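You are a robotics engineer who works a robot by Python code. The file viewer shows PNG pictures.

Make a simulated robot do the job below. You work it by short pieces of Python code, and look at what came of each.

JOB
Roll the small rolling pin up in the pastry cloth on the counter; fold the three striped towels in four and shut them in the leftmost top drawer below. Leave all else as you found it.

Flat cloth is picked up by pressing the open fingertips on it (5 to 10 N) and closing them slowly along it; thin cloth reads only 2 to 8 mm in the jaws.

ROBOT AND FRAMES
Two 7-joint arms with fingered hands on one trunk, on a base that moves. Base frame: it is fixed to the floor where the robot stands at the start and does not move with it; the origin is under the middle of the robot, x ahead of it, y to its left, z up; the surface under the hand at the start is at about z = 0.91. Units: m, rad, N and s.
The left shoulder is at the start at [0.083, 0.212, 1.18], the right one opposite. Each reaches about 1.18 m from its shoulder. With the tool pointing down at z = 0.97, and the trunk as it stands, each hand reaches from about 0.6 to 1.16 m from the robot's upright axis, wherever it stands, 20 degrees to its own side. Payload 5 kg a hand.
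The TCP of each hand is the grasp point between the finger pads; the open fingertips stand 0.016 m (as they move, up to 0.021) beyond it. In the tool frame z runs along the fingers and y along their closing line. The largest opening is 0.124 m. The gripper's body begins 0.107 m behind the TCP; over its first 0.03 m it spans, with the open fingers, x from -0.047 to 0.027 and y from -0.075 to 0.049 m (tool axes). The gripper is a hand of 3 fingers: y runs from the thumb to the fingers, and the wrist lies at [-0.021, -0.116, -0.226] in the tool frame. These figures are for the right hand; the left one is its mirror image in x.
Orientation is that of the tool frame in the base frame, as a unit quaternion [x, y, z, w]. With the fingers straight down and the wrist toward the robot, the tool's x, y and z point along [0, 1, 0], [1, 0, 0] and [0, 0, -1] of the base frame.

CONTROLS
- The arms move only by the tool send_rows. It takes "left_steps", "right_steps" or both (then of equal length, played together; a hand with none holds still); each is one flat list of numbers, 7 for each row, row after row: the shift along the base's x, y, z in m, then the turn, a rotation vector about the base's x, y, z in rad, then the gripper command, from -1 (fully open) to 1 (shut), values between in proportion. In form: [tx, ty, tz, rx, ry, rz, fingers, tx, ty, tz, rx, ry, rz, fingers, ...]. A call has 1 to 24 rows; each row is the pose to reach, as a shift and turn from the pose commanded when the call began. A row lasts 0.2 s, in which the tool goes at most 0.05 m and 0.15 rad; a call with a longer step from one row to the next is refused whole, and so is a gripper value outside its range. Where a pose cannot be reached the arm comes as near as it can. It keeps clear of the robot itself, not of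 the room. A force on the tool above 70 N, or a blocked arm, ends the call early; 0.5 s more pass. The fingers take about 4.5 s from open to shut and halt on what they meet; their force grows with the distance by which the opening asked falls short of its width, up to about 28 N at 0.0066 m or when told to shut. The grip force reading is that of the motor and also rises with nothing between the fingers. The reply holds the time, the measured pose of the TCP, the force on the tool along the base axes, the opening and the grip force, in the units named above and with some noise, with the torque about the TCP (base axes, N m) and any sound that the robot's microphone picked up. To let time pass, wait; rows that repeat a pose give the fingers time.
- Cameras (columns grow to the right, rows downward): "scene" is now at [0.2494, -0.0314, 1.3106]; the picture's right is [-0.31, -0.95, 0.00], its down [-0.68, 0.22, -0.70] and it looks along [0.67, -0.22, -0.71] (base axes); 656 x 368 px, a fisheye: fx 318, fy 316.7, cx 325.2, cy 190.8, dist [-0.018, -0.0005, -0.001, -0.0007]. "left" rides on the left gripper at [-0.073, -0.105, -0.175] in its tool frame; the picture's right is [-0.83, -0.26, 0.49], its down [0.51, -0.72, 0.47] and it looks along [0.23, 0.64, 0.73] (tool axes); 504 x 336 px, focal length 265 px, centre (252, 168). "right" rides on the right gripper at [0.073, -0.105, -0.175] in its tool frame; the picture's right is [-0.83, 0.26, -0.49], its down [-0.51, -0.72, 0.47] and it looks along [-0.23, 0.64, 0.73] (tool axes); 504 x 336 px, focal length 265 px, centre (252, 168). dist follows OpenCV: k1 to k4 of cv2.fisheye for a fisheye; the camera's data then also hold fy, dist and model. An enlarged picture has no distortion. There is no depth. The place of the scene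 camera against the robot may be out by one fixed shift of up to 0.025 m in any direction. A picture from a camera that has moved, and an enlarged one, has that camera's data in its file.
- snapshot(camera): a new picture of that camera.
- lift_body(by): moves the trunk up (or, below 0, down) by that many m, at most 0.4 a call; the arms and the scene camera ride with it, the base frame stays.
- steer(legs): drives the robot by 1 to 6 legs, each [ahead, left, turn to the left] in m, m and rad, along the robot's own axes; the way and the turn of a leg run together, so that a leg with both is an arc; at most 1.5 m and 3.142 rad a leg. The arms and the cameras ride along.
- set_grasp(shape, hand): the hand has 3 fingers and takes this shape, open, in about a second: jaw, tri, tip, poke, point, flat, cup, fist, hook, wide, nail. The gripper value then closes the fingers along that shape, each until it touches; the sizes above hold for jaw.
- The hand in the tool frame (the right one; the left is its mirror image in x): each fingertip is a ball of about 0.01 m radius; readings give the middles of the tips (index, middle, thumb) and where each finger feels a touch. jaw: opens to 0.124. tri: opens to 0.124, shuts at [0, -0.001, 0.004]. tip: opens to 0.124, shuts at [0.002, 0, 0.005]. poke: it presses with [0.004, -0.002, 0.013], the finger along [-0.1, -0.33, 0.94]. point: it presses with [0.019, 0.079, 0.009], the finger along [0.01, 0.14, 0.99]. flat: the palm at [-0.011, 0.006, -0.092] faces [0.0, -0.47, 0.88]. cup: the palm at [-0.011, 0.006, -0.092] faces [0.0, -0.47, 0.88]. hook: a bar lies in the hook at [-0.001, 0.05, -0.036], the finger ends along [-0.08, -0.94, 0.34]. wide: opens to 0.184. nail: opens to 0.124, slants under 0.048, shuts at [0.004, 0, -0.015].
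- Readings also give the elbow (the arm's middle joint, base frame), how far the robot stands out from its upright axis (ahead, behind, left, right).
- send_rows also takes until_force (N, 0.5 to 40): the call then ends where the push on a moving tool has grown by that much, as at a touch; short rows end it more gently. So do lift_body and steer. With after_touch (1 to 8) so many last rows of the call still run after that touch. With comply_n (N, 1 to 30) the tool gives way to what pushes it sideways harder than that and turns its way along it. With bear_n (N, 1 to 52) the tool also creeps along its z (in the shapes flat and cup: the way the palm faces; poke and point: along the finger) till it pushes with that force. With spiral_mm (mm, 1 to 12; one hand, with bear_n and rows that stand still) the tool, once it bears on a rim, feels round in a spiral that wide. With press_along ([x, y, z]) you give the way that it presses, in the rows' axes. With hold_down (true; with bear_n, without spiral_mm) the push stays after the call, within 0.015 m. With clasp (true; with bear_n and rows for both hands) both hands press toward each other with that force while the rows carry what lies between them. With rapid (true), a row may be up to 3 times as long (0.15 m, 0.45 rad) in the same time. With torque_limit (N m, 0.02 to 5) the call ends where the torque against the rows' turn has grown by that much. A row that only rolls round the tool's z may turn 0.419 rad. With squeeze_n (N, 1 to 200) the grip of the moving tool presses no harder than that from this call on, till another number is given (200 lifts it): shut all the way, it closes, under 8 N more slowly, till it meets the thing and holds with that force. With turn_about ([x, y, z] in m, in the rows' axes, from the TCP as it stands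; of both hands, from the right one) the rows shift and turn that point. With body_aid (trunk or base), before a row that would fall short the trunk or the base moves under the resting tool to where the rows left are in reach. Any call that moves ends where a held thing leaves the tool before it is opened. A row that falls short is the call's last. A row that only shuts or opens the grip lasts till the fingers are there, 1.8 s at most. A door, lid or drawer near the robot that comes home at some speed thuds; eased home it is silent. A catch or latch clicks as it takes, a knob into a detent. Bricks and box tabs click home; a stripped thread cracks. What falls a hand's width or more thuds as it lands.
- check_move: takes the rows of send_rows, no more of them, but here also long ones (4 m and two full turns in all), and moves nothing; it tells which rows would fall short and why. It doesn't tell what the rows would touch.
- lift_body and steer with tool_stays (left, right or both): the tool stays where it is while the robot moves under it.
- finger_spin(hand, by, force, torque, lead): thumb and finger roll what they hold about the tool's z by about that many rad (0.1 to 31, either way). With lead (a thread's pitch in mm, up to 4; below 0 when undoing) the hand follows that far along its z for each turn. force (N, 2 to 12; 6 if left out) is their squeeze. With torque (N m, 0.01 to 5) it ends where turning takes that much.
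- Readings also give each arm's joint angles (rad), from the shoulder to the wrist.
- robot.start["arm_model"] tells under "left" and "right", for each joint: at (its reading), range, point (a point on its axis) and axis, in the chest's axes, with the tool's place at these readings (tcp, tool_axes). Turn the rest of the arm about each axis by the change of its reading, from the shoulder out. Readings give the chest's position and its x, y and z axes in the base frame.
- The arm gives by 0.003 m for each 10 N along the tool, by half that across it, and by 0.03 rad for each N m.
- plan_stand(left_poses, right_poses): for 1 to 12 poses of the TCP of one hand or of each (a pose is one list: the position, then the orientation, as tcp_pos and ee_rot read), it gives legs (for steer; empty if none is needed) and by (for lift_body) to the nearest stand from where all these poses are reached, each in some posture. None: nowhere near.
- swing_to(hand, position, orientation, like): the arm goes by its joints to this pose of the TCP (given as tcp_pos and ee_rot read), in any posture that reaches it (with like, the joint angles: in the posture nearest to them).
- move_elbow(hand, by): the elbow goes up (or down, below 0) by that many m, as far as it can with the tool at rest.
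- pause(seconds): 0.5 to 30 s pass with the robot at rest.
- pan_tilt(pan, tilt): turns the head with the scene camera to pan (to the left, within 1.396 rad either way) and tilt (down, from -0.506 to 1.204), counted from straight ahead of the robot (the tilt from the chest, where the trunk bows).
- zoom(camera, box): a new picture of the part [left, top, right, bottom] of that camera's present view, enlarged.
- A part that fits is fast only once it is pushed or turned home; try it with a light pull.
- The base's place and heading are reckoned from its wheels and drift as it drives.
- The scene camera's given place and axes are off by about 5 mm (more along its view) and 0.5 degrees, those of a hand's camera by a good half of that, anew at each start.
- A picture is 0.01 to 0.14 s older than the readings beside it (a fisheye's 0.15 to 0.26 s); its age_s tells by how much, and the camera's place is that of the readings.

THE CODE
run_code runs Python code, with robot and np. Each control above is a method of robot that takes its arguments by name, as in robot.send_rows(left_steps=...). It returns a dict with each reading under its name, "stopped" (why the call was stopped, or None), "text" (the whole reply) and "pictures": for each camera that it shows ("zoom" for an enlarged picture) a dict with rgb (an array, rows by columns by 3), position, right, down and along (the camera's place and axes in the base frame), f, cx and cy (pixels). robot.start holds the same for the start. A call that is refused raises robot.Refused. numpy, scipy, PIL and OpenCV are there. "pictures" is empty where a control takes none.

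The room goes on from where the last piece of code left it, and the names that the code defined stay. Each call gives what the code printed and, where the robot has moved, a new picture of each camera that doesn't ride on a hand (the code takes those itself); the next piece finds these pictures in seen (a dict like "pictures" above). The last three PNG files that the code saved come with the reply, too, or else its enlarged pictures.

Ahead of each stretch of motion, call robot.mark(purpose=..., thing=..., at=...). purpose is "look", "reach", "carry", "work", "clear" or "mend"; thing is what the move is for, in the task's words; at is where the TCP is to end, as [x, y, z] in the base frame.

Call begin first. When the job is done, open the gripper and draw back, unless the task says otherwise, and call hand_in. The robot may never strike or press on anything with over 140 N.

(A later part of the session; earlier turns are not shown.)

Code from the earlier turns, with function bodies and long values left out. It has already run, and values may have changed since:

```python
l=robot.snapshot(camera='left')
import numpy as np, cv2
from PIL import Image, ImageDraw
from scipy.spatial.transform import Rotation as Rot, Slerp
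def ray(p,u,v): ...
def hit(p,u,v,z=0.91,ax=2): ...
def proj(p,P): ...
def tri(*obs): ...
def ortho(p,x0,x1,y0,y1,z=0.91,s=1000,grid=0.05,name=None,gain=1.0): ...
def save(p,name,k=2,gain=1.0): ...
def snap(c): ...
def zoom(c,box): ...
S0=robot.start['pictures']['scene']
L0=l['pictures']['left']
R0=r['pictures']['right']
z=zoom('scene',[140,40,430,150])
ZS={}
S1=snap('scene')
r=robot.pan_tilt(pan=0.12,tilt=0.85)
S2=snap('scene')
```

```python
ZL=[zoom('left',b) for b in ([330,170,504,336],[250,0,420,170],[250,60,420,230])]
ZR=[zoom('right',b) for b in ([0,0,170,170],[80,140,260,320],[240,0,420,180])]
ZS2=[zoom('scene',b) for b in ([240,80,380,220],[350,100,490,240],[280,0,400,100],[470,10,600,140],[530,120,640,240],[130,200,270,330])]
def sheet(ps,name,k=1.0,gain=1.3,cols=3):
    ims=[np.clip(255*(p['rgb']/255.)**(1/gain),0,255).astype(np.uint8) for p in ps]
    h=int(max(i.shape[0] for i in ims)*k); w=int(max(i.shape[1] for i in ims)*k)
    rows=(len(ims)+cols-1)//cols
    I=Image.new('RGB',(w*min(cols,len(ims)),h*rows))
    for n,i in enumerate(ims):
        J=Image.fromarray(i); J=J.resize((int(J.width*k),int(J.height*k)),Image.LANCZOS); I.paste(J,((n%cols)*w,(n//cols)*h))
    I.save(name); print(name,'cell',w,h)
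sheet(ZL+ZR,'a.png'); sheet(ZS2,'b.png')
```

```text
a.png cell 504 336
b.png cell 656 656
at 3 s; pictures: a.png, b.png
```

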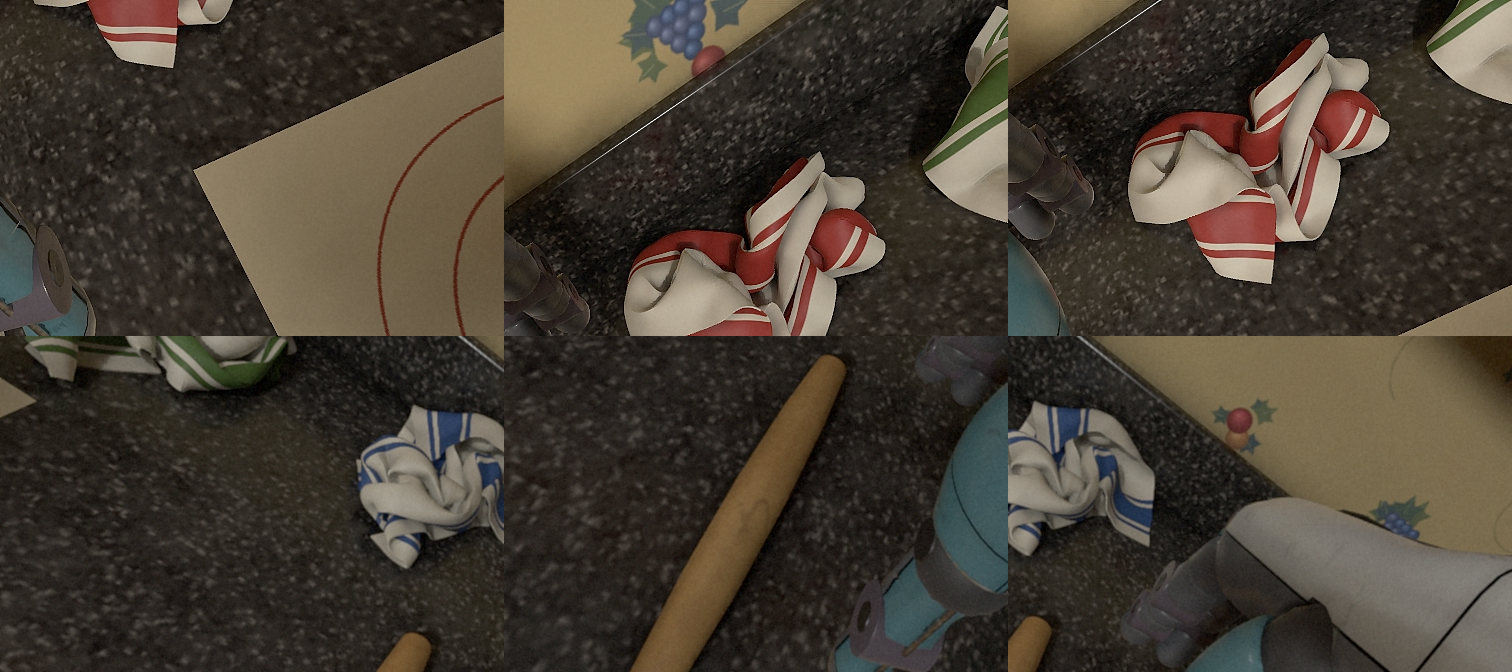

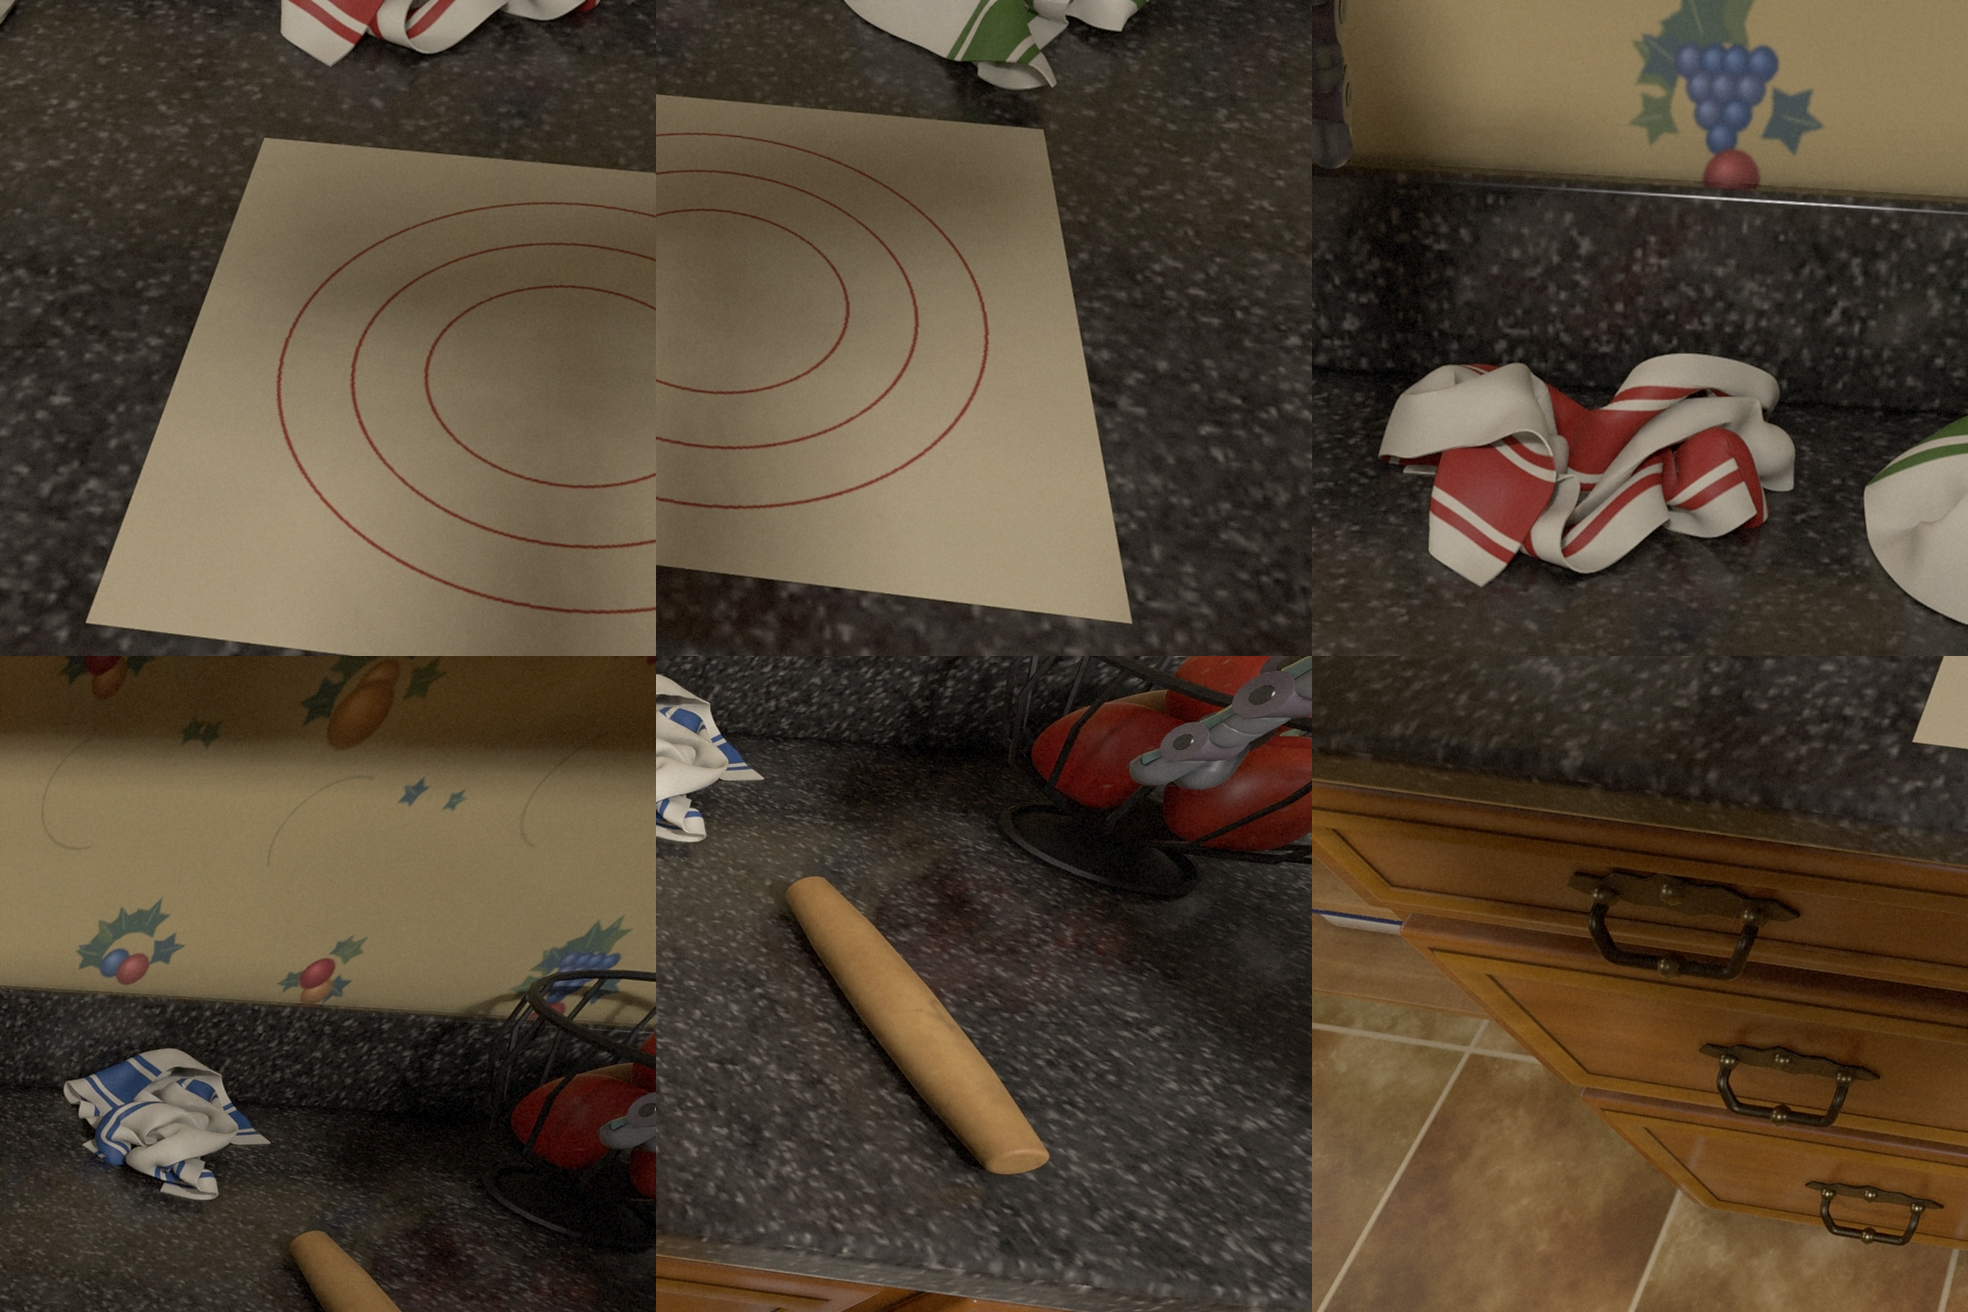

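```python
from scipy.optimize import least_squares
Z0=z
def tagged(p,c): q=dict(p); q['cam']=c; return q
CAL={'scene':np.zeros(6),'left':np.zeros(6),'right':np.zeros(6)}
def corr(p,c,cal=None):
    cal=CAL[c] if cal is None else cal
    q=dict(p); R=np.array([p['right'],p['down'],p['along']]).T
    if c=='scene': sh=cal[:3]
    else: sh=R@cal[:3]
    R2=R@Rot.from_rotvec(cal[3:6]).as_matrix()
    q['position']=np.array(p['position'])+sh; q['right'],q['down'],q['along']=R2.T
    return q
s,L,Rr='scene','left','right'
feats={
'A':[(ZS2[0],s,265,138),(ZL[0],L,194,170),(Z0,s,106.5,467.5)],
'B':[(ZS2[1],s,387,129),(ZR[0],Rr,37,65),(Z0,s,399.5,420.5)],
'C':[(ZS2[0],s,86,623),(S0,s,155.4,270.5)],
'D':[(ZS2[1],s,476,624),(Z0,s,488,616.5)],
'E':[(ZS2[2],s,170,586),(ZL[2],L,263,283),(Z0,s,131,428),(ZL[0],L,173,68)],
'F':[(ZS2[3],s,317,316),(ZR[2],Rr,231,83),(Z0,s,609,187),(S1,s,1344/2.5,634/2.5)],
'G':[(ZS2[2],s,478,119),(Z0,s,204,220),(ZL[1],L,223,10),(S1,s,894/2.5,637/2.5)],
'H':[(ZS2[2],s,409,137),(Z0,s,178.5,231),(ZL[1],L,188,52)],
'I':[(ZS2[3],s,270,487),(ZR[2],Rr,142,211),(Z0,s,621,309.5)],
}
def tipw(rd,h,i): return np.array(rd[h+'_tcp_pos'])+Rot.from_quat(rd[h+'_ee_rot']).apply(rd[h+'_fingertips'][i])
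known=[(tipw(robot.start,'left',2),ZS['a'],s,582/1.5,545/1.5),(tipw(robot.start,'left',0),ZS['a'],s,742/1.5,320/1.5),(tipw(robot.start,'left',1),ZS['a'],s,652/1.5,333/1.5),
 (tipw(robot.start,'right',2),ZS['b'],s,363/1.5,695/1.5),(tipw(robot.start,'right',0),ZS2[4],s,1158-656,768-656)]
names=list(feats)
X0=np.array([tri(*[(p,u,v) for p,c,u,v in feats[n]])[0] if n not in 'CD' else hit(feats[n][0][0],*feats[n][0][2:]) for n in names])
def res(x):
    cal={'scene':x[0:6],'left':x[6:12],'right':x[12:18]}; zc=x[18]; X=x[19:].reshape(-1,3); r=[]
    r+=list(x[0:3]/0.015)+list(x[3:6]/0.008)+list(x[6:9]/0.004)+list(x[9:12]/0.005)+list(x[12:15]/0.004)+list(x[15:18]/0.005)+[(zc-0.912)/0.004]
    for n,P in zip(names,X):
        for p,c,u,v in feats[n]:
            q=corr(p,c,cal[c]); r+=list((proj(q,P)-[u,v])/q['f']/0.002)
        if n in 'ABCD': r.append((P[2]-zc)/0.0005)
    for P,p,c,u,v in known:
        q=corr(p,c,cal[c]); r+=list((proj(q,P)-[u,v])/q['f']/0.007)
    return np.array(r)
sol=least_squares(res,np.r_[np.zeros(18),0.91,X0.ravel()])
x=sol.x; print(x[:18].reshape(3,6),x[18]); print(dict(zip(names,x[19:].reshape(-1,3).round(4).tolist()))); print(res(x).round(1))
CAL={'scene':x[0:6],'left':x[6:12],'right':x[12:18]}
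```

```text
[[-0.0031 -0.0038 -0.0033 -0.0125  0.0169 -0.0005]
 [-0.0056  0.0003  0.0075 -0.0042 -0.0053 -0.0055]
 [ 0.0031  0.0015 -0.002  -0.0021  0.0016  0.0048]] 0.9062385082310762
{'A': [0.8228, 0.1322, 0.9062], 'B': [0.813, -0.1882, 0.9062], 'C': [0.526, 0.1437, 0.9062], 'D': [0.5147, -0.1788, 0.9062], 'E': [0.8944, 0.1106, 0.9037], 'F': [1.1039, -0.6013, 1.0462], 'G': [1.1501, -0.0219, 1.0376], 'H': [1.1531, 0.0142, 1.024], 'I': [0.9962, -0.5971, 0.9064]}
[-0.2 -0.3 -0.2 -1.6  2.1 -0.1 -1.4  0.1  1.9 -0.8 -1.1 -1.1  0.8  0.4 -0.5 -0.4  0.3  1.  -1.4  0.6 -0.7 -0.1  0.1 -0.1  0.7 -0.   0.8  0.3  0.  -0.2 -0.6
  0.1 -0.1  1.  -1.3 -0.7  1.6 -0.1  0.3 -0.3 -0.3  0.4 -0.   0.1 -0.3  0.2  0.1 -0.9  0.9  0.3 -0.6  0.3  0.1  0.3 -0.  -1.3 -1.4  0.5  2.3  0.9 -2.  -0.6
 -0.9 -0.7  0.8  2.1  3.4  0.3 -0.2 -0.7  0.8  0.1 -0.4 -0.1  0.  -0.2  0.5 -0.3 -0.8  0.5 -0.9  0.  -0.9 -0.3 -0.9 -0.2  1.  -1.   1.4]
at 3 s; pictures: none, as the robot has not moved
```

```python
ZC=0.908
def snap(c): return corr(robot.snapshot(camera=c)['pictures'][c],c)|{'cam':c}
def zoomraw(c,box): return robot.zoom(camera=c,box=[int(b) for b in box])['pictures']['zoom']
def zoom(c,box):
    raw=zoomraw(c,box); q=corr(raw,c); q['cam']=c; q['raw']=raw; return q
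pr=zoom('right',[40,140,280,336]); ps=corr(ZS2[4],'scene')
def pinmask(p):
    hsv=cv2.cvtColor(p['rgb'],cv2.COLOR_RGB2HSV)
    m=((hsv[...,0]>8)&(hsv[...,0]<24)&(hsv[...,1]>110)&(hsv[...,2]>45)).astype(np.uint8)
    m=cv2.morphologyEx(m,cv2.MORPH_OPEN,np.ones((3,3)))
    n,lab,st,_=cv2.connectedComponentsWithStats(m); return (lab==1+np.argmax(st[1:,4])).astype(np.uint8)
def pinpts(x):
    cx_,cy_,cz,yaw,Lp,rm,re,pw=x
    a=np.array([np.cos(yaw),np.sin(yaw),0]); b=np.array([-a[1],a[0],0]); t=np.linspace(-1,1,21); ph=np.linspace(0,2*np.pi,40)
    rr=rm-(rm-re)*np.abs(t)**pw
    return (np.array([cx_,cy_,cz])+t[:,None,None]*Lp/2*a+rr[:,None,None]*(np.cos(ph)[None,:,None]*b+np.sin(ph)[None,:,None]*np.array([0,0,1.]))).reshape(-1,3)
dirs=np.array([[np.cos(a),np.sin(a)] for a in np.linspace(0,2*np.pi,180,endpoint=False)])
obs=[(p,(np.argwhere(pinmask(p))[:,::-1]@dirs.T).max(0)) for p in (pr,ps)]
f=lambda x: np.concatenate([((proj(p,pinpts(x))@dirs.T).max(0)-h) for p,h in obs]+[[(x[7]-2)*3]])
so=least_squares(f,[0.67,-0.53,0.93,0,0.28,0.02,0.014,2]); print(so.x,np.abs(so.fun).mean()); PIN=so.x
zw=zoom('scene',[135,55,255,145]); 
sheet([zw,pr],'a.png',1.3)
```

```text
[ 0.6546 -0.5155  0.9277 -0.0221  0.2582  0.0187  0.0124  2.464 ] 0.5455483475139982
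a.png cell 852 852
at 3 s; pictures: a.png
```

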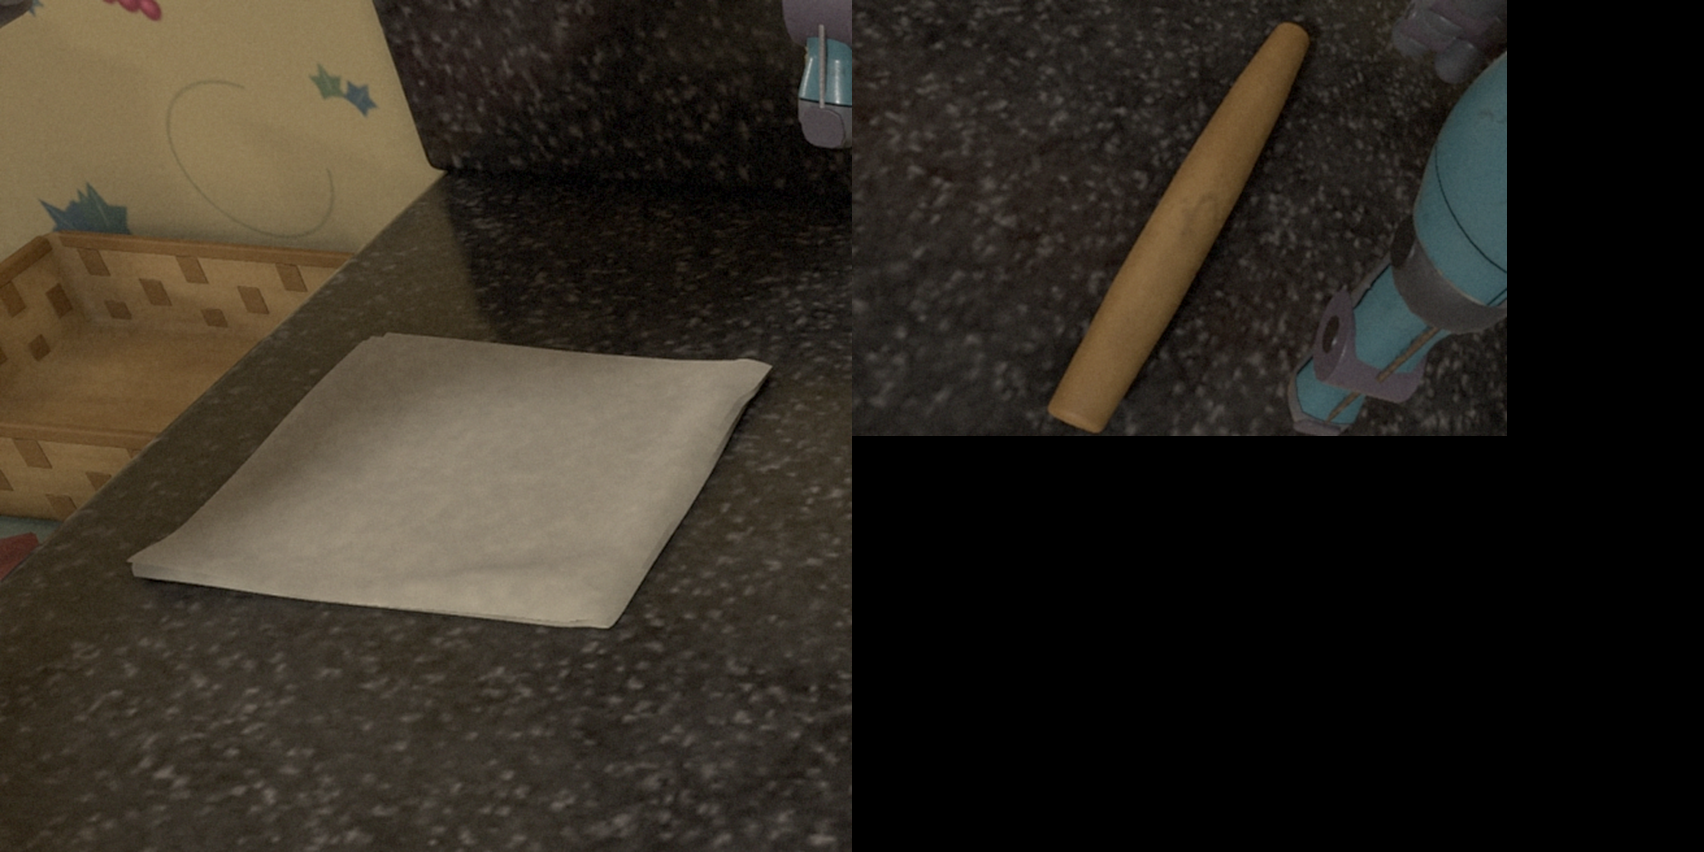

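```python
from scipy.interpolate import PchipInterpolator
RD=Rot.from_matrix(np.array([[0,1,0],[1,0,0],[0,0,-1.]]))
def ori(yaw=0,pitch=0,roll=0):
    # degrees; pitch>0: fingertips swing forward (along the closing line), roll>0: fingertips swing to the hand's left
    return Rot.from_euler('z',yaw,degrees=True)*Rot.from_euler('y',-pitch,degrees=True)*Rot.from_euler('x',roll,degrees=True)*RD
def gw(w): return float(np.clip(1-2*w/0.124,-1,1))
ST={'r':r}; GR={'left':-1.0,'right':-1.0}; CMD={}
def upd(r):
    ST['r']=r; return r
def pose(h): r=ST['r']; return np.array(r[h+'_tcp_pos']),Rot.from_quat(r[h+'_ee_rot'])
def cmd(h): return CMD[h] if h in CMD else pose(h)
def brief(r=None,hands=('left','right')):
    r=r or ST['r']
    print('t',r['time'],'stopped:',r['stopped'])
    for h in hands:
        R=Rot.from_quat(r[h+'_ee_rot']); e=(R*RD.inv()).as_euler('ZYX',degrees=True)
        print(' ',h,np.array(r[h+'_tcp_pos']),'ypr',np.round([e[0],-e[1],e[2]],1),'F',r[h+'_force'],'w',r[h+'_gripper_width'],'ff',r[h+'_finger_force'],'elb',r[h+'_elbow'])
    known=('time','left_','right_','trunk travel','robot x','stands out','chest','head pan')
    for ln in r['text'].split('\n'):
        if ln and (not ln.startswith(known) or 'touch' in ln): print('   >',ln)
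def plan(paths,v=0.04,w=0.12,ease=True,n=None):
    # paths: {hand:[(pos,Rot,grip),...]} with equal numbers of waypoints -> absolute rows
    K=len(next(iter(paths.values()))); W={}
    for h,wp in paths.items():
        p,R=cmd(h); P=[p];Q=[R];G=[GR[h]]
        for a,b,g in wp:
            P.append(P[-1] if a is None else np.array(a,float)); Q.append(Q[-1] if b is None else b); G.append(G[-1] if g is None else g)
        W[h]=(np.array(P),Rot.concatenate(Q),np.array(G))
    d=np.array([max(max(np.linalg.norm(P[k+1]-P[k])/v,(Q[k+1]*Q[k].inv()).magnitude()/w,1e-3) for P,Q,G in W.values()) for k in range(K)])
    T=np.r_[0,np.cumsum(d)]; N=n or max(1,int(np.ceil(T[-1]*(1.15 if ease else 1)-1e-6)))
    while True:
        u=np.arange(1,N+1)/N
        if ease and N>3: u=0.6*u+0.4*(0.5-0.5*np.cos(np.pi*u))
        t=np.clip(u*T[-1],0,T[-1]); out={}; ok=True
        for h,(P,Q,G) in W.items():
            pp=PchipInterpolator(T,P)(t) if K>1 else P[0]+np.outer(t/T[-1],P[1]-P[0])
            qq=Slerp(T,Q)(t); gg=np.interp(t,T,G)
            out[h]=[(pp[i],qq[i],float(gg[i])) for i in range(N)]
            allp=np.vstack([P[0],pp]); allq=Rot.concatenate([Q[0],qq])
            if np.linalg.norm(np.diff(allp,axis=0),axis=1).max()>0.0485 or (allq[1:]*allq[:-1].inv()).magnitude().max()>0.145: ok=False
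        if ok: return out
        N+=1
def flat(h,rows):
    p,R=cmd(h); o=[]
    for a,b,g in rows: o+=list(a-p)+list((b*R.inv()).as_rotvec())+[float(np.clip(g,-1,1))]
    return [float(x) for x in o]
def play(rows,quiet=False,**kw):
    N=len(next(iter(rows.values()))); nch=int(np.ceil(N/24)); sz=int(np.ceil(N/nch))
    for i in range(0,N,sz):
        ch={h:rr[i:i+sz] for h,rr in rows.items()}
        r=upd(robot.send_rows(**{h+'_steps':flat(h,rr) for h,rr in ch.items()},**kw))
        for h,rr in ch.items():
            GR[h]=rr[-1][2]
            off=np.linalg.norm(np.array(r[h+'_tcp_pos'])-rr[-1][0]); offr=(pose(h)[1]*rr[-1][1].inv()).magnitude()
            if r['stopped'] or 'bear_n' in kw or 'comply_n' in kw or off>0.006 or offr>0.05: CMD.pop(h,None)
            else: CMD[h]=(rr[-1][0],rr[-1][1])
        if r['stopped']: break
    if not quiet: brief(r,list(rows))
    return r
def go(left=None,right=None,v=0.04,w=0.12,ease=True,n=None,quiet=False,**kw):
    paths={h:wp for h,wp in (('left',left),('right',right)) if wp}
    return play(plan(paths,v,w,ease,n),quiet=quiet,**kw)
def chk(left=None,right=None):
    a={}
    for h,wp in (('left',left),('right',right)):
        if wp:
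            p,R=cmd(h); rows=[]
            for x,y,g in wp:
                p=p if x is None else np.array(x,float); R=R if y is None else y; rows.append((p,R,GR[h] if g is None else g))
            a[h+'_steps']=flat(h,rows)
    r=robot.check_move(**a); print(r['text']); return r
def mark(p,t,at): robot.mark(purpose=p,thing=t,at=[float(x) for x in at])
def P7(p,R): return [float(x) for x in list(p)+list(R.as_quat())]
ZC=0.909
yw=-1.8
chk(right=[([0.655,-0.5155,1.02],ori(88.7),None),([0.655,-0.5155,0.932],None,None),([0.667,-0.3,1.0],None,None),([0.667,-0.08,0.935],None,None),([0.57,-0.16,0.925],None,None),([0.57,-0.04,0.97],None,None),([0.76,-0.16,0.925],None,None),([0.76,-0.04,0.97],None,None)])
chk(left=[([0.76,0.1,1.05],ori(-45),None),([0.76,-0.16,1.0],ori(-92),None),([0.76,-0.16,0.925],None,None),([0.76,-0.04,0.97],None,None),([0.57,-0.16,0.925],None,None),([0.57,-0.04,0.97],None,None)])
chk(right=[([0.655,-0.4,1.05],ori(88.7),None),([0.667,-0.2,1.0],ori(88.7,28),None),([0.667,-0.15,0.87],ori(88.7,28),None),([0.667,0.2,0.87],ori(88.7,28),None)])
```

```text
every row is in reach
right fingertips at the last pose, as now bent (base frame): [[0.753, 0.031, 0.966], [0.778, 0.032, 0.965], [0.758, -0.112, 0.968]]
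every row is in reach
left fingertips at the last pose, as now bent (base frame): [[0.558, -0.111, 0.966], [0.583, -0.113, 0.965], [0.573, 0.032, 0.968]]
every row is in reach
right fingertips at the last pose, as now bent (base frame): [[0.659, 0.265, 0.9], [0.684, 0.265, 0.899], [0.665, 0.137, 0.834]]
at 3 s; pictures: scene
```

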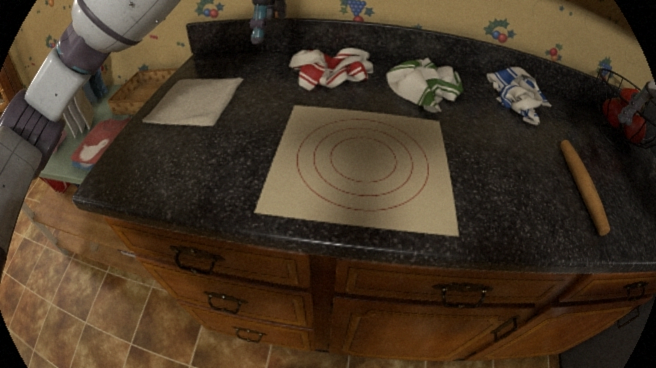

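```python
mark('reach','small rolling pin',[0.654,-0.5155,0.932])
upd(robot.pan_tilt(pan=-0.25,tilt=0.85))
go(right=[([0.64,-0.535,1.04],ori(48),gw(0.095)),([0.654,-0.5155,0.985],ori(88.7),gw(0.07))])
a=zoom('scene',[400,60,580,260]); b=snap('right')
def draw(p,pts,name=None,k=1.5,gain=1.3,col=(0,255,0),r=3):
    I=Image.fromarray(np.clip(255*(p['rgb']/255.)**(1/gain),0,255).astype(np.uint8)); I=I.resize((int(I.width*k),int(I.height*k)),Image.LANCZOS)
    d=ImageDraw.Draw(I)
    for P in pts:
        u,v=(proj(p,P)+0.5)*k-0.5; d.ellipse([u-r,v-r,u+r,v+r],outline=col)
    if name: I.save(name)
    return I
def tips(h): return [tipw(ST['r'],h,i) for i in range(3)]
pp=pinpts(PIN).reshape(21,40,3)[[0,10,20]].reshape(-1,3)
draw(a,tips('right')+list(pp),'a.png',r=2); draw(b,tips('right')+list(pp),'b.png',2,r=2)
```

```text
t 7.6 stopped: None
  right [ 0.655  -0.5152  0.9849] ypr [88.7  0.2 -0.1] F [-0.3, -0.2, 0.1] w 0.0705 ff 0.1 elb [0.2399, -0.6481, 1.3029]
   > right joints allow a turn about the tool's z of: [4.363, -1.745]
at 8 s; pictures: scene, a.png, b.png
```

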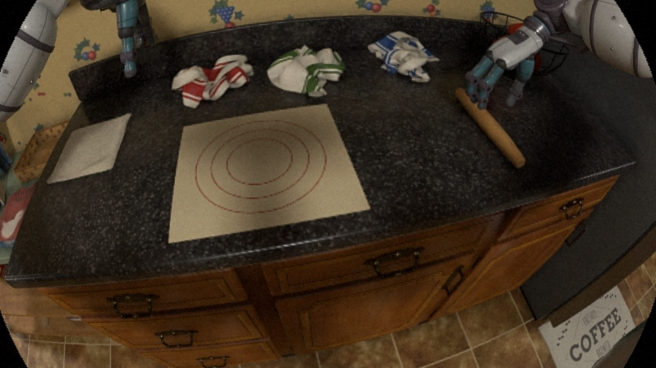

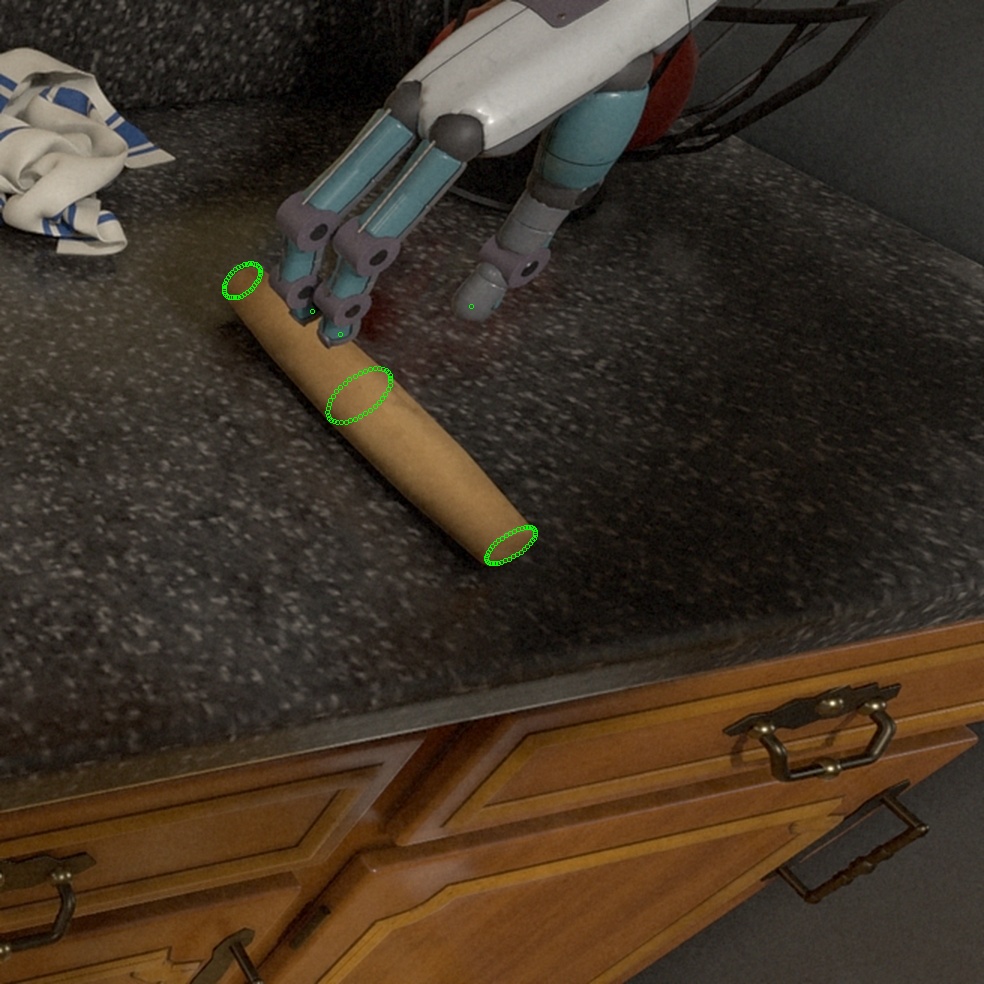

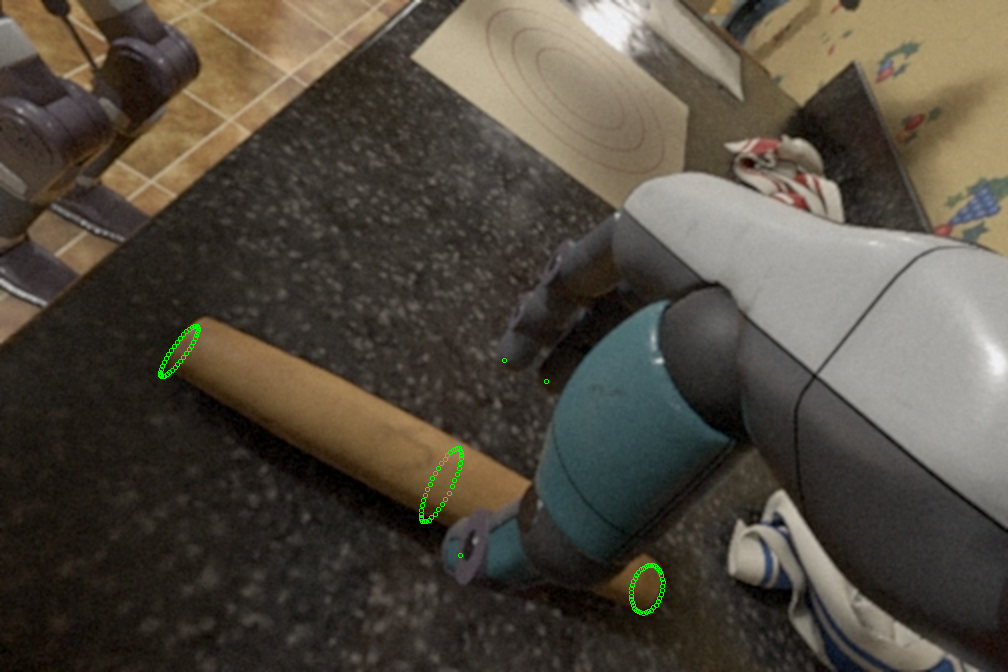

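```python
TIPOBS=[]
go(right=[([0.654,-0.5145,0.933],None,gw(0.054))],v=0.02)
go(right=[(None,None,1.0)],n=1,squeeze_n=15)
print(ST['r']['text'])
```

```text
t 8.7 stopped: None
  right [ 0.6543 -0.5148  0.9322] ypr [88.6  0.1  0. ] F [-0.1, 0.2, 0.2] w 0.0538 ff 0.1 elb [0.249, -0.649, 1.2881]
   > right joints allow a turn about the tool's z of: [1.571, -1.745]
t 10.3 stopped: None
  right [ 0.6541 -0.5149  0.9324] ypr [88.6  0.1 -0.1] F [-0.2, 0.1, 0.3] w 0.0338 ff 14.9 elb [0.249, -0.649, 1.2881]
   > right_touch: [[0.0101, 0.0188, 0.0036], [-0.0147, 0.0183, 0.0055], [0.0001, -0.0192, 0.0036]]
   > right joints allow a turn about the tool's z of: [1.571, -1.745]
time: 10.3
left_tcp_pos: [0.8121, 0.1682, 1.1088]
left_ee_rot: [0.708, 0.706, 0.0, 0.001]
left_force: [0.2, -0.1, 0.0]
left_mean force: [0.31, -0.14, 0.12]
left_moment: [0.02, 0.03, 0.01]
left_gripper_width: 0.1239
left_finger_force: 0.0
left_shape: jaw
left_fingertips: [[-0.0084, 0.0712, 0.0041], [0.0154, 0.0712, 0.005], [-0.0004, -0.072, 0.0022]]
left_joint angles: [1.876, 0.689, -0.899, 1.789, 0.944, -1.703, 0.824]
left_elbow: [0.464, 0.4938, 1.1098]
right_tcp_pos: [0.6541, -0.5149, 0.9324]
right_ee_rot: [0.012, 1.0, 0.001, 0.001]
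right_force: [-0.2, 0.1, 0.3]
right_mean force: [-0.12, 0.0, 0.35]
right_moment: [-0.02, -0.01, -0.01]
right_gripper_width: 0.0338
right_finger_force: 14.9
right_shape: jaw
right_fingertips: [[0.0084, 0.0269, 0.0051], [-0.015, 0.0255, 0.0049], [-0.0001, -0.0269, 0.0024]]
right_touch: [[0.0101, 0.0188, 0.0036], [-0.0147, 0.0183, 0.0055], [0.0001, -0.0192, 0.0036]]
right_joint angles: [-0.295, 1.955, 0.522, 1.494, 2.552, -1.227, -1.658]
right_elbow: [0.249, -0.649, 1.2881]
right joints allow a turn about the tool's z of: [1.571, -1.745]
trunk travel left (down, up): [-0.374, 0.189]
robot x, y, heading: [-0.0007, 0.0013, 0.001]
stands out: [0.91, 0.28, 0.59, 0.76]
chest position: [0.0655, -0.0001, 1.1905]
chest axes: [[0.8549, 0.0, -0.5189], [0.0, 1.0, 0.0], [0.5189, 0.0, 0.8549]]
head pan, tilt: [-0.25, 0.852]
at 10 s; pictures: scene
```

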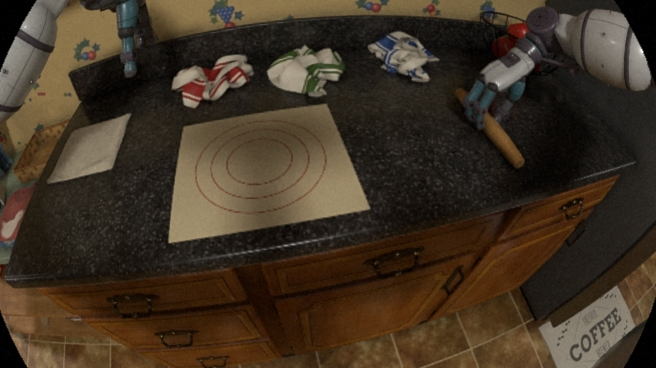

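```python
tgt=np.array([0.667,-0.083,0.935])
mark('carry','small rolling pin',tgt)
go(right=[([0.655,-0.49,0.975],None,None),([0.661,-0.3,0.995],None,None),([0.667,-0.10,0.97],ori(88.2),None),([0.667,-0.083,0.948],None,None)])
a=zoom('scene',[150,60,400,270]); b=snap('right')
draw(a,tips('right'),'a.png',r=2); draw(b,tips('right'),'b.png',2,r=2)
ortho(a,0.45,0.9,-0.3,0.25,z=ZC+0.002,s=1600,name='o.png',gain=1.3)
```

```text
t 13.7 stopped: None
  right [ 0.6668 -0.0832  0.948 ] ypr [88.2 -0.   0.1] F [-0.2, 0.2, -1.4] w 0.0331 ff 14.4 elb [0.4199, -0.5209, 1.324]
   > right_touch: [[0.0092, 0.0184, 0.0038], [-0.0152, 0.017, 0.0043], [0.0005, -0.0185, 0.0032]]
   > right joints allow a turn about the tool's z of: [0.524, -1.222]
at 14 s; pictures: scene, a.png, b.png, o.png
```

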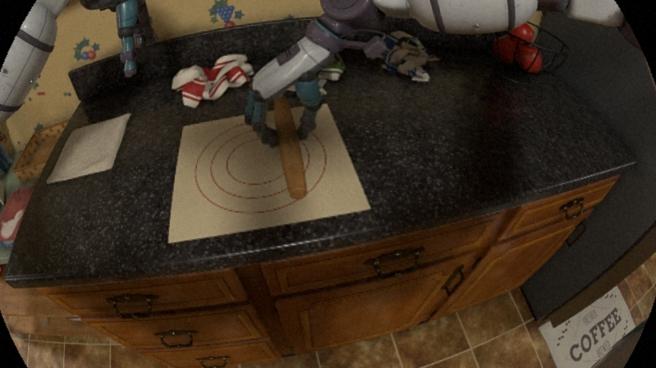

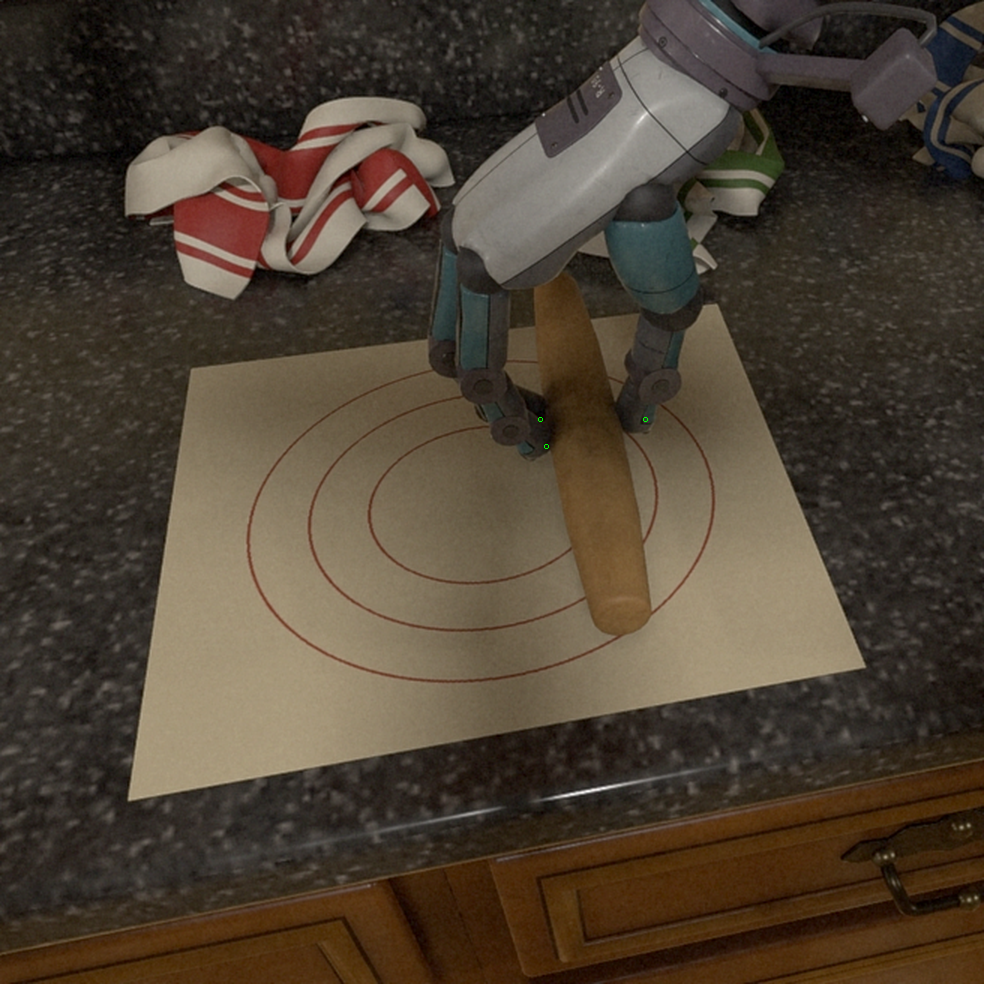

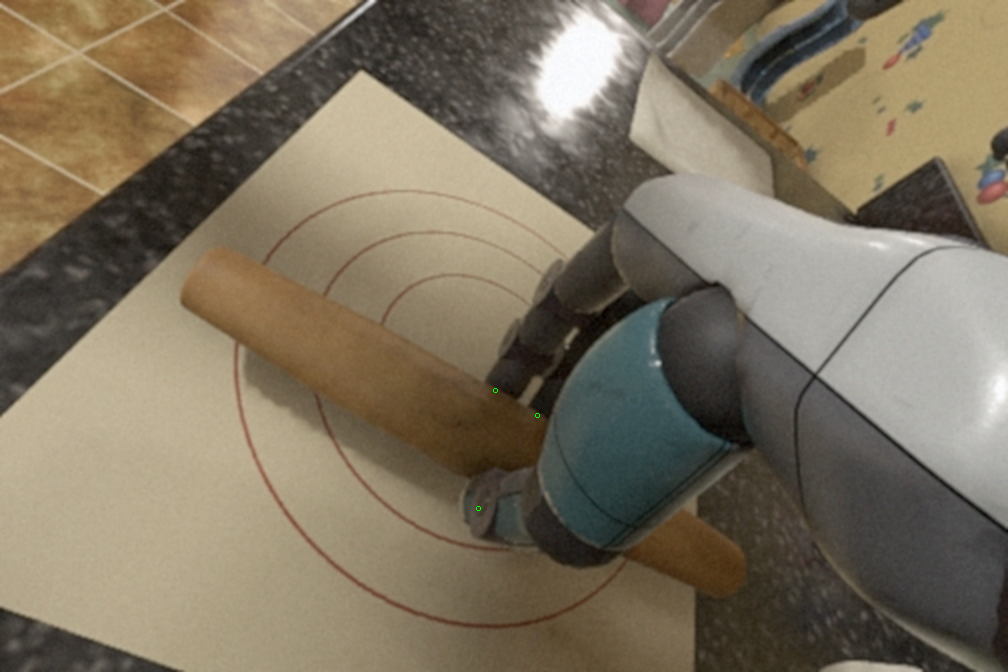

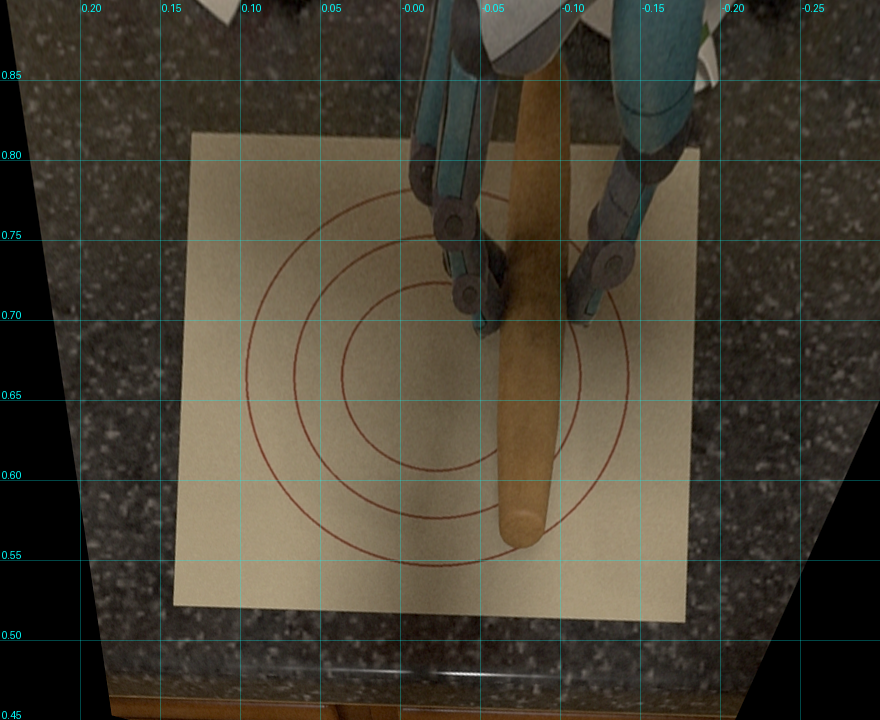

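```python
mark('carry','small rolling pin',[0.663,-0.083,0.933])
go(right=[([0.663,-0.083,0.941],None,None),([0.663,-0.083,0.927],None,None)],v=0.004,ease=False,until_force=2.5)
```

```text
t 15.5 stopped: stopped in row 6 (right hand): the force on the tool changed by as much as was asked; the commanded pose now lies on the row's line, as far along as the tool got
  right [ 0.6631 -0.0833  0.9333] ypr [88.2 -0.   0.1] F [-0.2, 0.2, -1.1] w 0.0312 ff 14.6 elb [0.4218, -0.5222, 1.3179]
   > right_touch: [[0.0091, 0.0181, 0.0033], [-0.0147, 0.0177, 0.0048], [0.0009, -0.0188, 0.0039]]
   > right joints allow a turn about the tool's z of: [0.524, -1.222]
   > stopped in row 6 (right hand): the force on the tool changed by as much as was asked; the commanded pose now lies on the row's line, as far along as the tool got
at 15 s; pictures: scene
```

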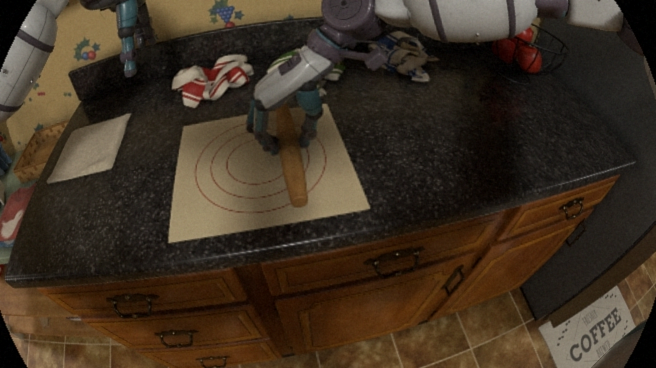

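```python
pR=np.array([0.570,-0.149,0.935]); pL=np.array([0.750,-0.152,0.935])
mark('clear','small rolling pin',[0.655,-0.085,0.98])
go(right=[(None,None,gw(0.05))],n=1,squeeze_n=200,quiet=True)
mark('reach','pastry cloth',pR)
go(right=[([0.660,-0.084,0.975],None,gw(0.05)),([0.61,-0.125,0.98],None,gw(0.04)),(pR+[0,0,0.03],None,gw(0.034)),(pR,None,gw(0.034))],
   left=[([0.80,0.10,1.09],ori(-25),gw(0.10)),([0.77,-0.03,1.03],ori(-62),gw(0.06)),(pL+[0,0.004,0.04],ori(-91.8),gw(0.034)),(pL,None,gw(0.034))])
a=zoom('scene',[220,70,400,250]); b=snap('right'); c=snap('left')
def drawsheet(items,name,cols=2):
    w=max(i.width for i in items); h=max(i.height for i in items); rows=(len(items)+cols-1)//cols
    I=Image.new('RGB',(w*min(cols,len(items)),h*rows))
    for n,i in enumerate(items): I.paste(i,((n%cols)*w,(n//cols)*h))
    I.save(name)
draw(a,tips('right')+tips('left'),'a.png',r=2); drawsheet([draw(c,tips('left'),k=1.8),draw(b,tips('right'),k=1.8)],'b.png')
```

```text
t 20.7 stopped: None
  left [ 0.7501 -0.1526  0.9353] ypr [-91.9  -0.1  -0. ] F [0.2, 0.2, 0.2] w 0.034 ff 0.0 elb [0.5249, 0.2971, 1.015]
  right [ 0.5698 -0.1489  0.9351] ypr [88.2  0.1  0.2] F [-0.1, 0.2, -0.1] w 0.0353 ff 0.0 elb [0.3361, -0.5968, 1.3122]
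   > left joints allow a turn about the tool's z of: [2.269, -1.396]
   > right joints allow a turn about the tool's z of: [0.349, -2.793]
at 21 s; pictures: scene, a.png, b.png
```

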